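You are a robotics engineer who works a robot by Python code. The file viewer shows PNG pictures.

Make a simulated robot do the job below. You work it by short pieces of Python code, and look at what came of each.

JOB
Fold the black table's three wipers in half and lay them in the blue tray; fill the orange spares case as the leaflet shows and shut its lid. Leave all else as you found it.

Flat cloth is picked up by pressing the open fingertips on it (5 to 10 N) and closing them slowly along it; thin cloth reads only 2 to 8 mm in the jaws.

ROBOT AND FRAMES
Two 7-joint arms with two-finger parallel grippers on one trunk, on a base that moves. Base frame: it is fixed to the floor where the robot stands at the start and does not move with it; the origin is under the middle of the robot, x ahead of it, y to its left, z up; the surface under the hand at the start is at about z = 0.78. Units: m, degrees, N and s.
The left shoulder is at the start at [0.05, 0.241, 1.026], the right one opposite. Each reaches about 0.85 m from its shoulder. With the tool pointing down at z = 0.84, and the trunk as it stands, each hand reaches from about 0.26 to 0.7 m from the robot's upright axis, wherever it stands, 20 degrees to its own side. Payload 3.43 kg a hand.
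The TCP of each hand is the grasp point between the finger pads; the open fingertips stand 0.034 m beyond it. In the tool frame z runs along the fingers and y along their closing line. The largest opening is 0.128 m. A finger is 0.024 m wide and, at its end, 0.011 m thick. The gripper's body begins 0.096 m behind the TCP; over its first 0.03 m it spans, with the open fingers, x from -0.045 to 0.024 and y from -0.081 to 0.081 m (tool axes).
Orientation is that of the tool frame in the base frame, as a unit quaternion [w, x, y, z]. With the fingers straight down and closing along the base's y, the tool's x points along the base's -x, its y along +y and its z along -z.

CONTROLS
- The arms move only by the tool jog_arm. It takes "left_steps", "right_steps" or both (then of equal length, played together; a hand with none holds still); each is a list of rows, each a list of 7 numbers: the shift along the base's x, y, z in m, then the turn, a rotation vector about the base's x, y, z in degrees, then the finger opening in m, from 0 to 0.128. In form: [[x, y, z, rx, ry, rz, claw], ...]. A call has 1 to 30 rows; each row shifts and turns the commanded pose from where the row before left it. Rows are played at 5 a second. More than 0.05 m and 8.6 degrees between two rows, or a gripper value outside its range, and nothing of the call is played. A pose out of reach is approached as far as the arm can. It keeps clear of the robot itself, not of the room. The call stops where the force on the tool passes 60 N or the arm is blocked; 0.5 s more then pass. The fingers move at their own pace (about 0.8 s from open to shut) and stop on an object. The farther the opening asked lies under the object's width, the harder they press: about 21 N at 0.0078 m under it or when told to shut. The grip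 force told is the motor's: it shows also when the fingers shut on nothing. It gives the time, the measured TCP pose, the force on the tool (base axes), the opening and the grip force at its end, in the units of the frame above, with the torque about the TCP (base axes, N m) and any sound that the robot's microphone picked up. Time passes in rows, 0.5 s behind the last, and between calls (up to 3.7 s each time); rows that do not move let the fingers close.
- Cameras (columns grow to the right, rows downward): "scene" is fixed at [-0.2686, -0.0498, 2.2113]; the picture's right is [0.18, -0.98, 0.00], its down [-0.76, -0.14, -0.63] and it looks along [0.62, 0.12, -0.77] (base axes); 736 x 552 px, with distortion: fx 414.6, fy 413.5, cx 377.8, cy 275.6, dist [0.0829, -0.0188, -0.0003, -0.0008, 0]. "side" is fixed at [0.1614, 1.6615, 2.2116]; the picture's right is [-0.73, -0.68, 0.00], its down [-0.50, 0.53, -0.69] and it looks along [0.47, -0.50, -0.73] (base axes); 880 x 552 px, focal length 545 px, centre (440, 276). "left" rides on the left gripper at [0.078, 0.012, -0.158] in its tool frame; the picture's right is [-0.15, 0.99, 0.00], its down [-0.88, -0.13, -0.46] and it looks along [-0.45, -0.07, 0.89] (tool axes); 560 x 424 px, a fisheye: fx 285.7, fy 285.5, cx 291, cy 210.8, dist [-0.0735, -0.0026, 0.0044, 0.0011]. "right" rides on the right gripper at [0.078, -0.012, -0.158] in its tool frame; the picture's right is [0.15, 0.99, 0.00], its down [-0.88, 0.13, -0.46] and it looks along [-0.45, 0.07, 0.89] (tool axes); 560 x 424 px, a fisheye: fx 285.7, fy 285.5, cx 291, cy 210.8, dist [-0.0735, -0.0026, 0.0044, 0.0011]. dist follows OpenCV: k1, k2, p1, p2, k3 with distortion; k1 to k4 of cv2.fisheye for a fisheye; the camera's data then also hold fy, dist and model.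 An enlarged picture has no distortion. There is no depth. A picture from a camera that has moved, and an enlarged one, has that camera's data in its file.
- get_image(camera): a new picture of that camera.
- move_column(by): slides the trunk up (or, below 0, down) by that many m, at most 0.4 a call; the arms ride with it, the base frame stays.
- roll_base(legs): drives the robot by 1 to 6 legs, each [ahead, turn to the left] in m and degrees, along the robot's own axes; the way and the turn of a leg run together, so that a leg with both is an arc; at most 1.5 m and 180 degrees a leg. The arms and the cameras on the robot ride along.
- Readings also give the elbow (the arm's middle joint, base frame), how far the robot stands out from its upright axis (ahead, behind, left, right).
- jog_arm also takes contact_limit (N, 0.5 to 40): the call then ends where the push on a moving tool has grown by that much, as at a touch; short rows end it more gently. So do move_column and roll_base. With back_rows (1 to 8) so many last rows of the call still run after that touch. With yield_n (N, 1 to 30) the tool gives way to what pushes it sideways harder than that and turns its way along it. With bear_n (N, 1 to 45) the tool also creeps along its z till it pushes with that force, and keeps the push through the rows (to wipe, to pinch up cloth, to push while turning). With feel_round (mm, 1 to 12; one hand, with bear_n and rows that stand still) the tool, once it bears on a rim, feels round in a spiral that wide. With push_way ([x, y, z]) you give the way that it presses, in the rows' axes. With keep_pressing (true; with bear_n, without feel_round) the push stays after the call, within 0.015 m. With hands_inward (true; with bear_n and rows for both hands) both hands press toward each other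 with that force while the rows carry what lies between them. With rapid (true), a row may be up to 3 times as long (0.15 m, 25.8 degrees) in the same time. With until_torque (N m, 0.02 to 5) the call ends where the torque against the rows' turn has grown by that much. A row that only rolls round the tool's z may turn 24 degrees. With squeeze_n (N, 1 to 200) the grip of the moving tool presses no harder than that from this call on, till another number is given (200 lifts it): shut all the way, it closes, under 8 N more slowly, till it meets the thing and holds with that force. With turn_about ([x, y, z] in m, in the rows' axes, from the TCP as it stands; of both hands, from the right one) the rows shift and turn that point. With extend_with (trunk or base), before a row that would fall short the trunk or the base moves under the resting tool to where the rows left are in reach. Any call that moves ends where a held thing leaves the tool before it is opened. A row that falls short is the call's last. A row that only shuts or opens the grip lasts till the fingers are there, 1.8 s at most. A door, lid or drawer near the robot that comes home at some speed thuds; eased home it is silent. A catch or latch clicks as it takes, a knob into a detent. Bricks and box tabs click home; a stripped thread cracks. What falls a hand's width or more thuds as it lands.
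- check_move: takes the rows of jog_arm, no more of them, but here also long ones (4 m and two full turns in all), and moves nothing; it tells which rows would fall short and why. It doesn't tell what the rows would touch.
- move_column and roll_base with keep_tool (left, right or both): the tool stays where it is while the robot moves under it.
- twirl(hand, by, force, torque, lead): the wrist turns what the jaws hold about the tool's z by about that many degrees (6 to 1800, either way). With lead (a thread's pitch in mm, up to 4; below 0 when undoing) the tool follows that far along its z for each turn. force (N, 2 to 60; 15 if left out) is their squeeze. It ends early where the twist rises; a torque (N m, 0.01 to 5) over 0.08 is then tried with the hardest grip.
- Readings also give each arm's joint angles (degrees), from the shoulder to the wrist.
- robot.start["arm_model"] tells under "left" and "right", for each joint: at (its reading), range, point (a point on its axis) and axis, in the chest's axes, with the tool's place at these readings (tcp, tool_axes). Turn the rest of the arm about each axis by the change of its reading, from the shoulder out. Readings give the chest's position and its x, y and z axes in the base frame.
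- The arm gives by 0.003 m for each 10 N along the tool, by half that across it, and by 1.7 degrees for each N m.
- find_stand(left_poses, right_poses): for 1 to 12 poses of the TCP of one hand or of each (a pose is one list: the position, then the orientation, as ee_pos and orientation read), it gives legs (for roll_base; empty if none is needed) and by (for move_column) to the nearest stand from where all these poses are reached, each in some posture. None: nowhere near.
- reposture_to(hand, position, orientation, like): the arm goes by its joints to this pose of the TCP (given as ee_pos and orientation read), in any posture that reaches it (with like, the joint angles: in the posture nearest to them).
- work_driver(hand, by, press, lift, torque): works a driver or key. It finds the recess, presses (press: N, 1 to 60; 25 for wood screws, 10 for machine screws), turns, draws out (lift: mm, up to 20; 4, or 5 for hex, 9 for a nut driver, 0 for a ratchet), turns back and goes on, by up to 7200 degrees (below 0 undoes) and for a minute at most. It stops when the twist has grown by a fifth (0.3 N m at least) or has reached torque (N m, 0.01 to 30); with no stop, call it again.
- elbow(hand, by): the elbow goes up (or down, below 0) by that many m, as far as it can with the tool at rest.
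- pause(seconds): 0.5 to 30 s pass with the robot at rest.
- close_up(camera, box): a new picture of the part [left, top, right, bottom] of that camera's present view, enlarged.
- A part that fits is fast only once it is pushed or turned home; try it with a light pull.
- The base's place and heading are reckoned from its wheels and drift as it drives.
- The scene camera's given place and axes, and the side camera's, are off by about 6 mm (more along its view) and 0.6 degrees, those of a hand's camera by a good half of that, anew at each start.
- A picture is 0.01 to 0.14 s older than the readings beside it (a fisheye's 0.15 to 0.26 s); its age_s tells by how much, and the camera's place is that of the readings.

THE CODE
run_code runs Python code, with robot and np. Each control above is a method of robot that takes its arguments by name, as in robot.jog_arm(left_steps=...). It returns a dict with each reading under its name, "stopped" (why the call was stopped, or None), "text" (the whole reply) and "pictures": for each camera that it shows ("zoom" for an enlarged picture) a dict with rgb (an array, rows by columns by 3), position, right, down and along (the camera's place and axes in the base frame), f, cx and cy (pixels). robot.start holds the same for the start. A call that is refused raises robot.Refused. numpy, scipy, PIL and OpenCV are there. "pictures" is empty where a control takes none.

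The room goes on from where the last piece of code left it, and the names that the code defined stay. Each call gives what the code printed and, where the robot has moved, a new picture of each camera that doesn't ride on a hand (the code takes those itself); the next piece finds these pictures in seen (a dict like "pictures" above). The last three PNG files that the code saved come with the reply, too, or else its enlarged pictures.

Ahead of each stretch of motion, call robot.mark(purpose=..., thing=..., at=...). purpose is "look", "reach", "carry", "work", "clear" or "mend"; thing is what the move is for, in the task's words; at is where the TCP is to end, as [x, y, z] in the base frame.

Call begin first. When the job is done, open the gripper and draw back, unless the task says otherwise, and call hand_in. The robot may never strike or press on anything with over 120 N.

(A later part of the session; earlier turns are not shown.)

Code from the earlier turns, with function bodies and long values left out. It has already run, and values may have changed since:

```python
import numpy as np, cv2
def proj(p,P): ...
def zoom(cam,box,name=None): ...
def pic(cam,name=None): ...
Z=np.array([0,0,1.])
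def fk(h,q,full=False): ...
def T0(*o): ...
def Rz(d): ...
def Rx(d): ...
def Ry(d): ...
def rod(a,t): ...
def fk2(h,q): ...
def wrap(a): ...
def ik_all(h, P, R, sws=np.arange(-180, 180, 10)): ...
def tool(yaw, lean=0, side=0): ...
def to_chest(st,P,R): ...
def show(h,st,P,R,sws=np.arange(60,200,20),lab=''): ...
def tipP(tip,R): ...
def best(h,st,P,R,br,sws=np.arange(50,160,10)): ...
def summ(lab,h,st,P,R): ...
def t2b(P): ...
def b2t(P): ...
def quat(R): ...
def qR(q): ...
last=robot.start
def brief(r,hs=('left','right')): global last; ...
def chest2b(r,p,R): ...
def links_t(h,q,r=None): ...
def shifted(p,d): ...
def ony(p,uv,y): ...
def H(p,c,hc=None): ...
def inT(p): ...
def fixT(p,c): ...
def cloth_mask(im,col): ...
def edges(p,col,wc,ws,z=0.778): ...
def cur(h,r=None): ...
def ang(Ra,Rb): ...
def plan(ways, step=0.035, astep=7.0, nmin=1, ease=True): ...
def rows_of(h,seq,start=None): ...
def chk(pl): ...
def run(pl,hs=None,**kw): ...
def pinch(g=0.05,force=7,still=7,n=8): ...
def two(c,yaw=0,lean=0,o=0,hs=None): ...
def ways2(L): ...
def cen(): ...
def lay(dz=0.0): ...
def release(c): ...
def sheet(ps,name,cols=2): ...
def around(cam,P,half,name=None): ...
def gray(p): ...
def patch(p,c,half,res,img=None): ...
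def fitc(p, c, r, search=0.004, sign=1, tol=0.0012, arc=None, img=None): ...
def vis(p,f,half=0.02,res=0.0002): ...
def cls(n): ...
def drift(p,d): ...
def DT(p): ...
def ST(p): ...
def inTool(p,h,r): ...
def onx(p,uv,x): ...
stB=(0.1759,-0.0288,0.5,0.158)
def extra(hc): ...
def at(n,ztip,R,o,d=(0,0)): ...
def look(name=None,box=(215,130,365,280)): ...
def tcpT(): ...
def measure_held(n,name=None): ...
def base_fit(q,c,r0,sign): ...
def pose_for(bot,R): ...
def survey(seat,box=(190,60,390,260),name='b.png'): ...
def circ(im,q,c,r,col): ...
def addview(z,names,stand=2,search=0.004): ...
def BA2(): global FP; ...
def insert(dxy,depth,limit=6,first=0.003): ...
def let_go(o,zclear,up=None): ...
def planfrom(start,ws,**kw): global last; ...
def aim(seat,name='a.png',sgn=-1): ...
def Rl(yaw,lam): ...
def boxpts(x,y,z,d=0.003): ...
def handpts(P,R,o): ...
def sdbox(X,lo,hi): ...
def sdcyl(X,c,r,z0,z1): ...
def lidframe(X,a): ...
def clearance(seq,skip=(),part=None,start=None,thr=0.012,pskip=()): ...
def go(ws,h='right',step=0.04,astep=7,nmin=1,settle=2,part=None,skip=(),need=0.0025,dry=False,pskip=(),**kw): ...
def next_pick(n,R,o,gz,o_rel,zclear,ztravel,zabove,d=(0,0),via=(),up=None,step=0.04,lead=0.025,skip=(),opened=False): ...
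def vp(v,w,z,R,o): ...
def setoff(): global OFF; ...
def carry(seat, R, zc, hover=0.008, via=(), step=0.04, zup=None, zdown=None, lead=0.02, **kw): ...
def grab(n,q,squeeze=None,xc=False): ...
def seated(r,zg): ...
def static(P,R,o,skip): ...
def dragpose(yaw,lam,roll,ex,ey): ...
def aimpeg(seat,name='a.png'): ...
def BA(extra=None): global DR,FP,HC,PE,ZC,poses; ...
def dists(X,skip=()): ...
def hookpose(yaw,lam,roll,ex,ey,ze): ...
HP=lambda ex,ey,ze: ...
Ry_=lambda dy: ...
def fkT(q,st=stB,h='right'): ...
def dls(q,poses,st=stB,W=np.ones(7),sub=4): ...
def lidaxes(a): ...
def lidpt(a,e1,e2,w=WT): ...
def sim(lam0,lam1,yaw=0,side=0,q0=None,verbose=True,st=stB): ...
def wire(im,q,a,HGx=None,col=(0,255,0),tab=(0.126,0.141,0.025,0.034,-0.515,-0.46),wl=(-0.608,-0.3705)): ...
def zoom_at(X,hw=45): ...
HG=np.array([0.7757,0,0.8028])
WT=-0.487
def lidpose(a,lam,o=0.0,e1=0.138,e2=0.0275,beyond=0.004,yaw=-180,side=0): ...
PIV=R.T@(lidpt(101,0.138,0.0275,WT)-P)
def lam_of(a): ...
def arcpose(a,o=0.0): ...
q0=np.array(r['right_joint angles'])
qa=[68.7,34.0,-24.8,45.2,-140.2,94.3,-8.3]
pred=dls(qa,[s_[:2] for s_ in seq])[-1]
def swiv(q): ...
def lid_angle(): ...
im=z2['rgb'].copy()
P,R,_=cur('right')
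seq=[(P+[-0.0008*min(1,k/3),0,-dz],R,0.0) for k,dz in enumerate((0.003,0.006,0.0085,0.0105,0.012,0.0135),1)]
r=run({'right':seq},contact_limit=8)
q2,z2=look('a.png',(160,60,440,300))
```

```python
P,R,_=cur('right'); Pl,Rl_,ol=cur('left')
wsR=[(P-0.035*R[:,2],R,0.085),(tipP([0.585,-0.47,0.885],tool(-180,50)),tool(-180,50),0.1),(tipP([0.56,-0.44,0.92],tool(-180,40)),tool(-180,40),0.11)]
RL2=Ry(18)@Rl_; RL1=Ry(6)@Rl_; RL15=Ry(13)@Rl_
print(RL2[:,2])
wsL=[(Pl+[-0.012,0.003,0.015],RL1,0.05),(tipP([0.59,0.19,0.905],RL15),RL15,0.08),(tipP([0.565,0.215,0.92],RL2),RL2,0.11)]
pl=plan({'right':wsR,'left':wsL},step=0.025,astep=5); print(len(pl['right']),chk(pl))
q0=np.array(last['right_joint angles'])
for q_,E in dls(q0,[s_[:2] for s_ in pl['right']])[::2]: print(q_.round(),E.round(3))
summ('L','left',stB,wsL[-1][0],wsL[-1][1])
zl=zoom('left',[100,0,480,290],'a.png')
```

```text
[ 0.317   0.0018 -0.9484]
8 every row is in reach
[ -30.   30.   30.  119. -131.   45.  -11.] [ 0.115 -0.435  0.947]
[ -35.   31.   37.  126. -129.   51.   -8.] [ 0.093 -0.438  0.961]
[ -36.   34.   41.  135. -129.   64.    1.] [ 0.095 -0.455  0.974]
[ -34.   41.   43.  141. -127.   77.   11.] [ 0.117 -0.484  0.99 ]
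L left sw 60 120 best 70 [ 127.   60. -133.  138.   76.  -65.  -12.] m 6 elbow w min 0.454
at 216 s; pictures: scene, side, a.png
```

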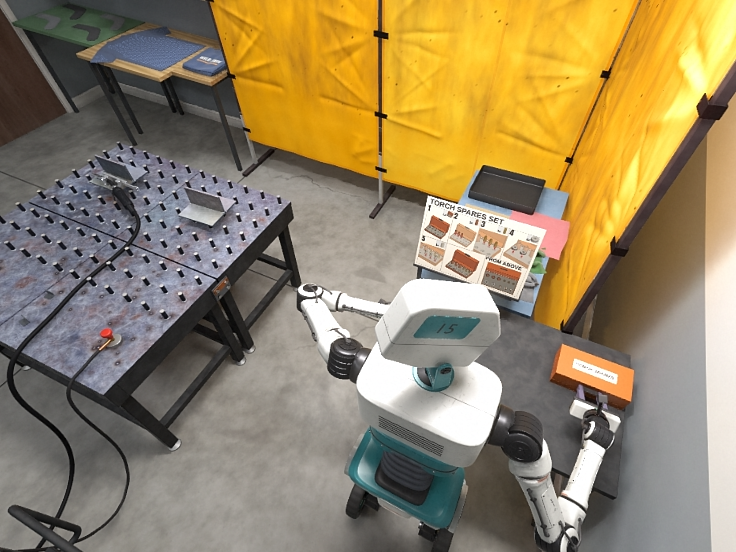

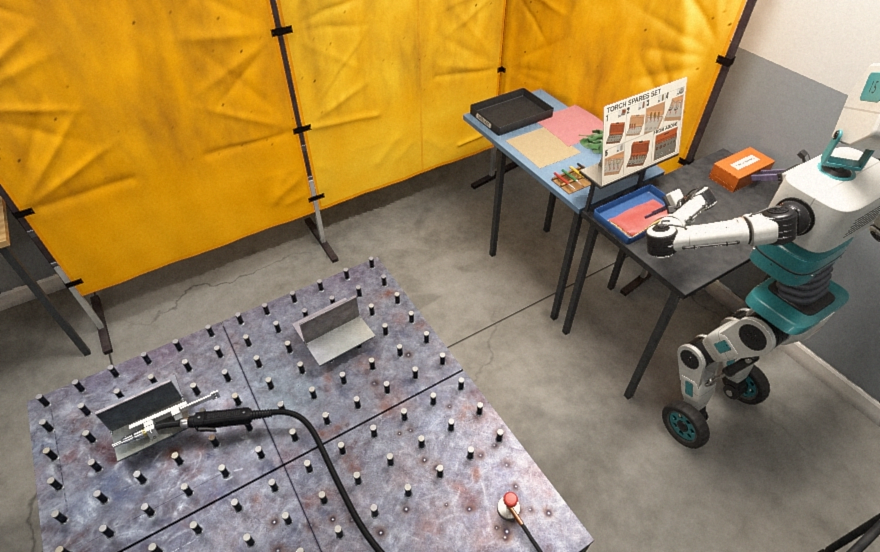

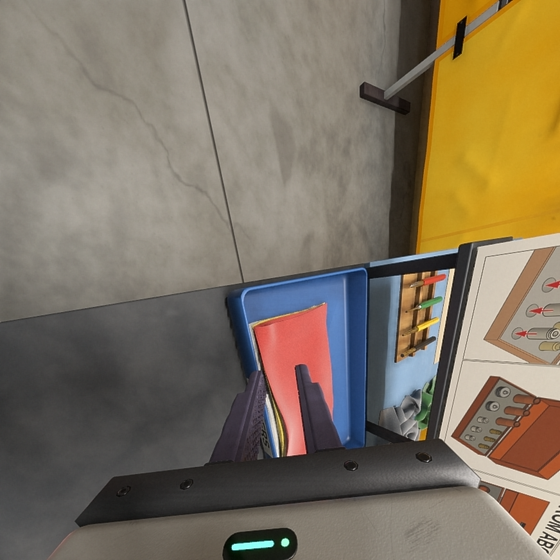

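```python
wsR=[(P-0.035*R[:,2],R,0.09),(tipP([0.588,-0.475,0.88],tool(-180,48)),tool(-180,48),0.10),(tipP([0.565,-0.46,0.905],tool(-180,36)),tool(-180,36),0.11)]
RL2=Ry(22)@Rl_; RL1=Ry(7)@Rl_; RL15=Ry(16)@Rl_
wsL=[(Pl+[-0.008,0.003,0.015],RL1,0.05),(tipP([0.59,0.19,0.903],RL15),RL15,0.08),(tipP([0.56,0.215,0.915],RL2),RL2,0.11)]
robot.mark(purpose='clear',thing='lid of the orange spares case',at=list(map(float,t2b(wsR[-1][0]))))
r=run({'right':[(P,R,0.075)]})
assert r['right_opening']>0.06
pl=plan({'right':wsR,'left':wsL},step=0.025,astep=5); t=chk(pl); print(t); assert 'every row' in t
r=run(pl)
z1=zoom('side',[585,120,790,255],'a.png'); z2=zoom('side',[585,165,705,255],'b.png'); z3=zoom('side',[700,135,780,200],'c.png')
```

```text
stopped: None | t 217.4 | base [0.163, -0.0719, -14.0] chest z 1.1841 | sound []
  right tcp(t) [ 0.6128 -0.4887  0.8475] F [-0.1, 0.0, 2.0] open 0.075 grip 0.2 q [-26.7, 30.6, 28.3, 116.2, -132.3, 45.0, -10.9] elbow(t) [ 0.124 -0.435  0.942]
every row is in reach
stopped: None | t 219.5 | base [0.163, -0.0719, -14.0] chest z 1.1841 | sound []
  right tcp(t) [ 0.546  -0.4587  0.9296] F [1.2, -1.1, 1.2] open 0.1098 grip 0.1 q [-29.8, 46.1, 39.8, 135.0, -125.2, 81.1, 11.7] elbow(t) [ 0.138 -0.5    0.998]
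  left tcp(t) [0.5517 0.2148 0.9478] F [1.3, 0.3, 0.5] open 0.11 grip 0.0 q [74.0, 64.5, -74.2, 135.1, 72.6, -90.5, -21.8] elbow(t) [0.368 0.487 1.148]
at 219 s; pictures: scene, side, a.png, b.png, c.png
```

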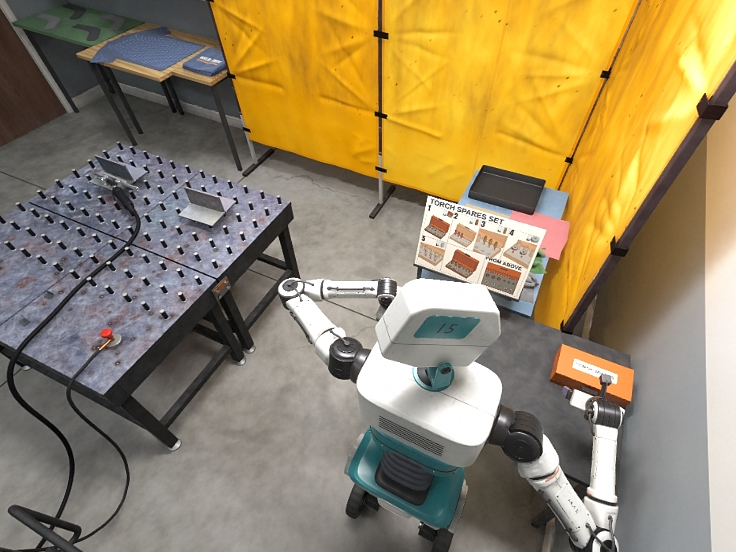

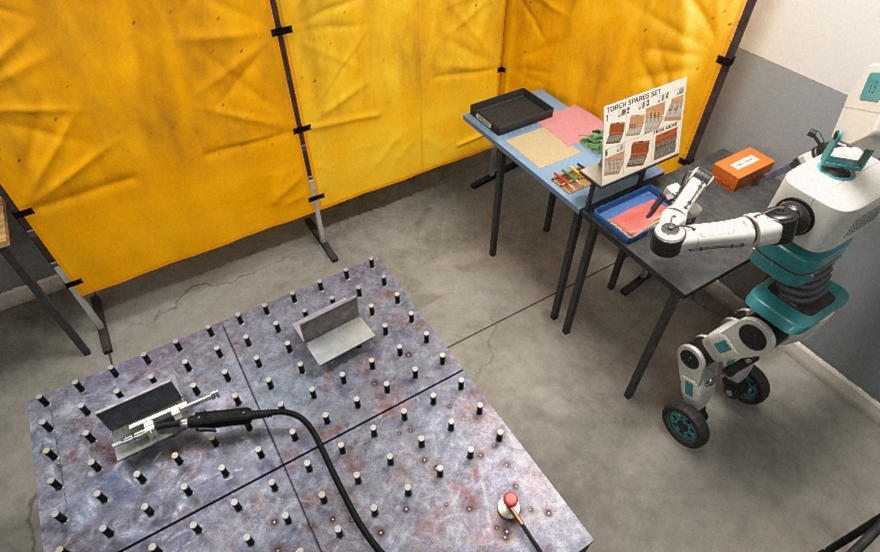

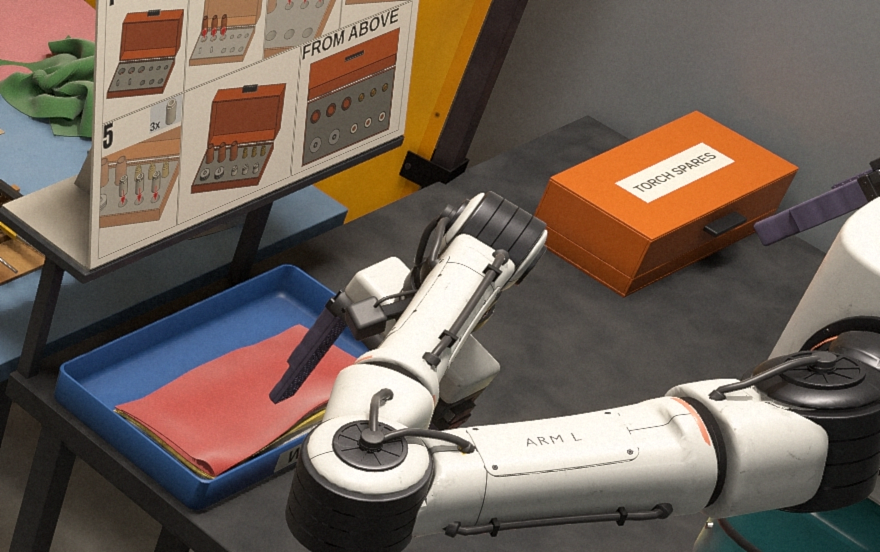

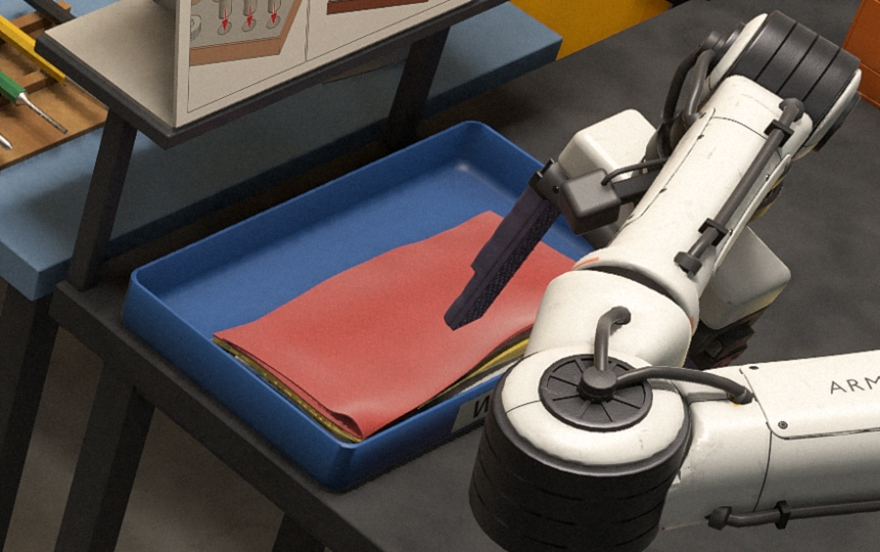

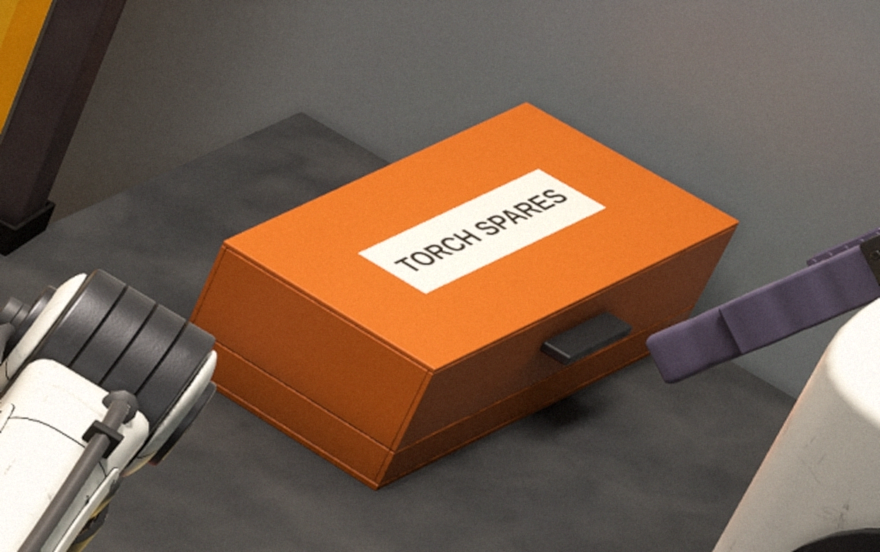

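```python
pl_=pic('left'); pr_=pic('right')
u,v=proj(inT(H(pl_,'L')),[0.73,0.09,0.79])[0]; print(u,v)
zl=zoom('left',[max(0,u-130),max(0,v-130),min(560,u+130),min(424,v+110)])
zr=zoom('right',[150,0,450,260])
sheet([zl,zr],'a.png')
from PIL import Image
s0=robot.start['pictures']; s1={c:pic(c) for c in ('scene','side')}
a=np.vstack([s0['side']['rgb'][60:330,440:880],s1['side']['rgb'][60:330,440:880]]); Image.fromarray(a).resize((880,1080)).save('b.png')
a=np.hstack([s0['scene']['rgb'],s1['scene']['rgb']]); Image.fromarray(a).save('c.png')
```

```text
390.64458000282025 211.2748520660697
at 219 s; pictures: a.png, b.png, c.png
```

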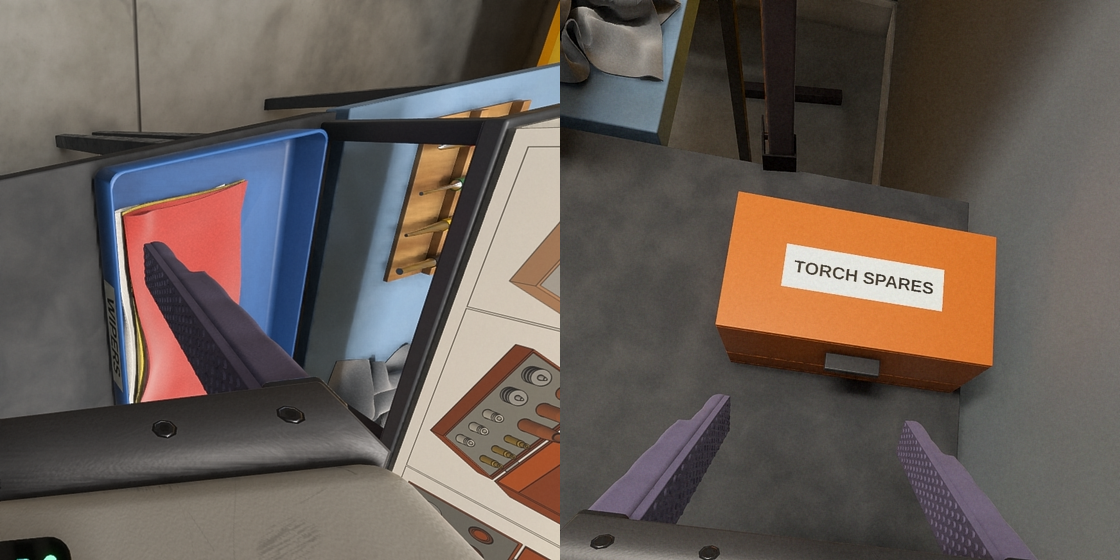

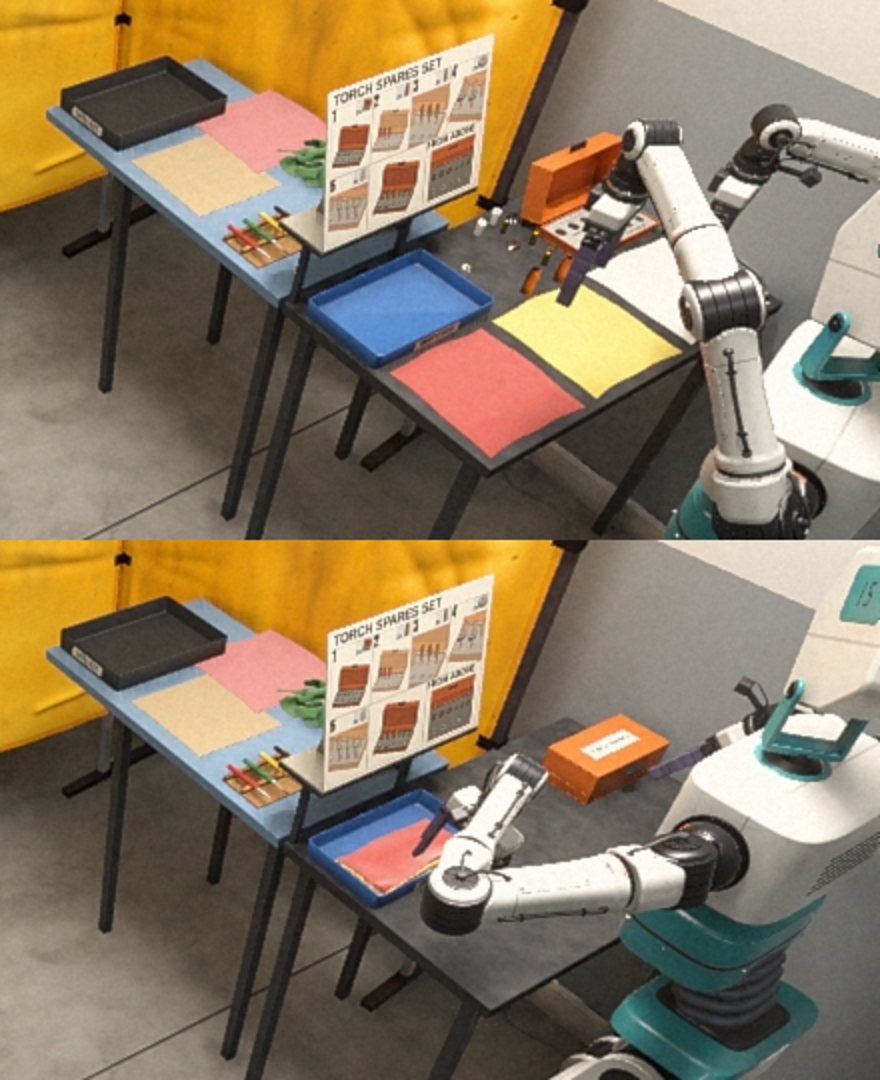

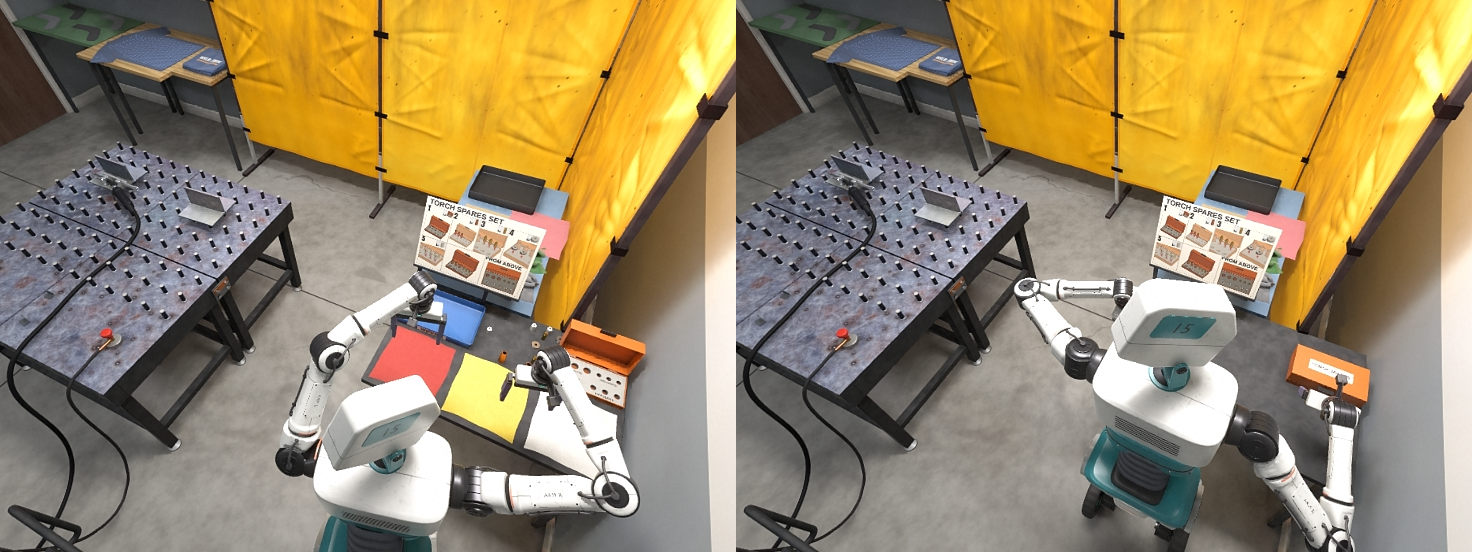

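Request:
hand_in()

```text
Handed in.
```

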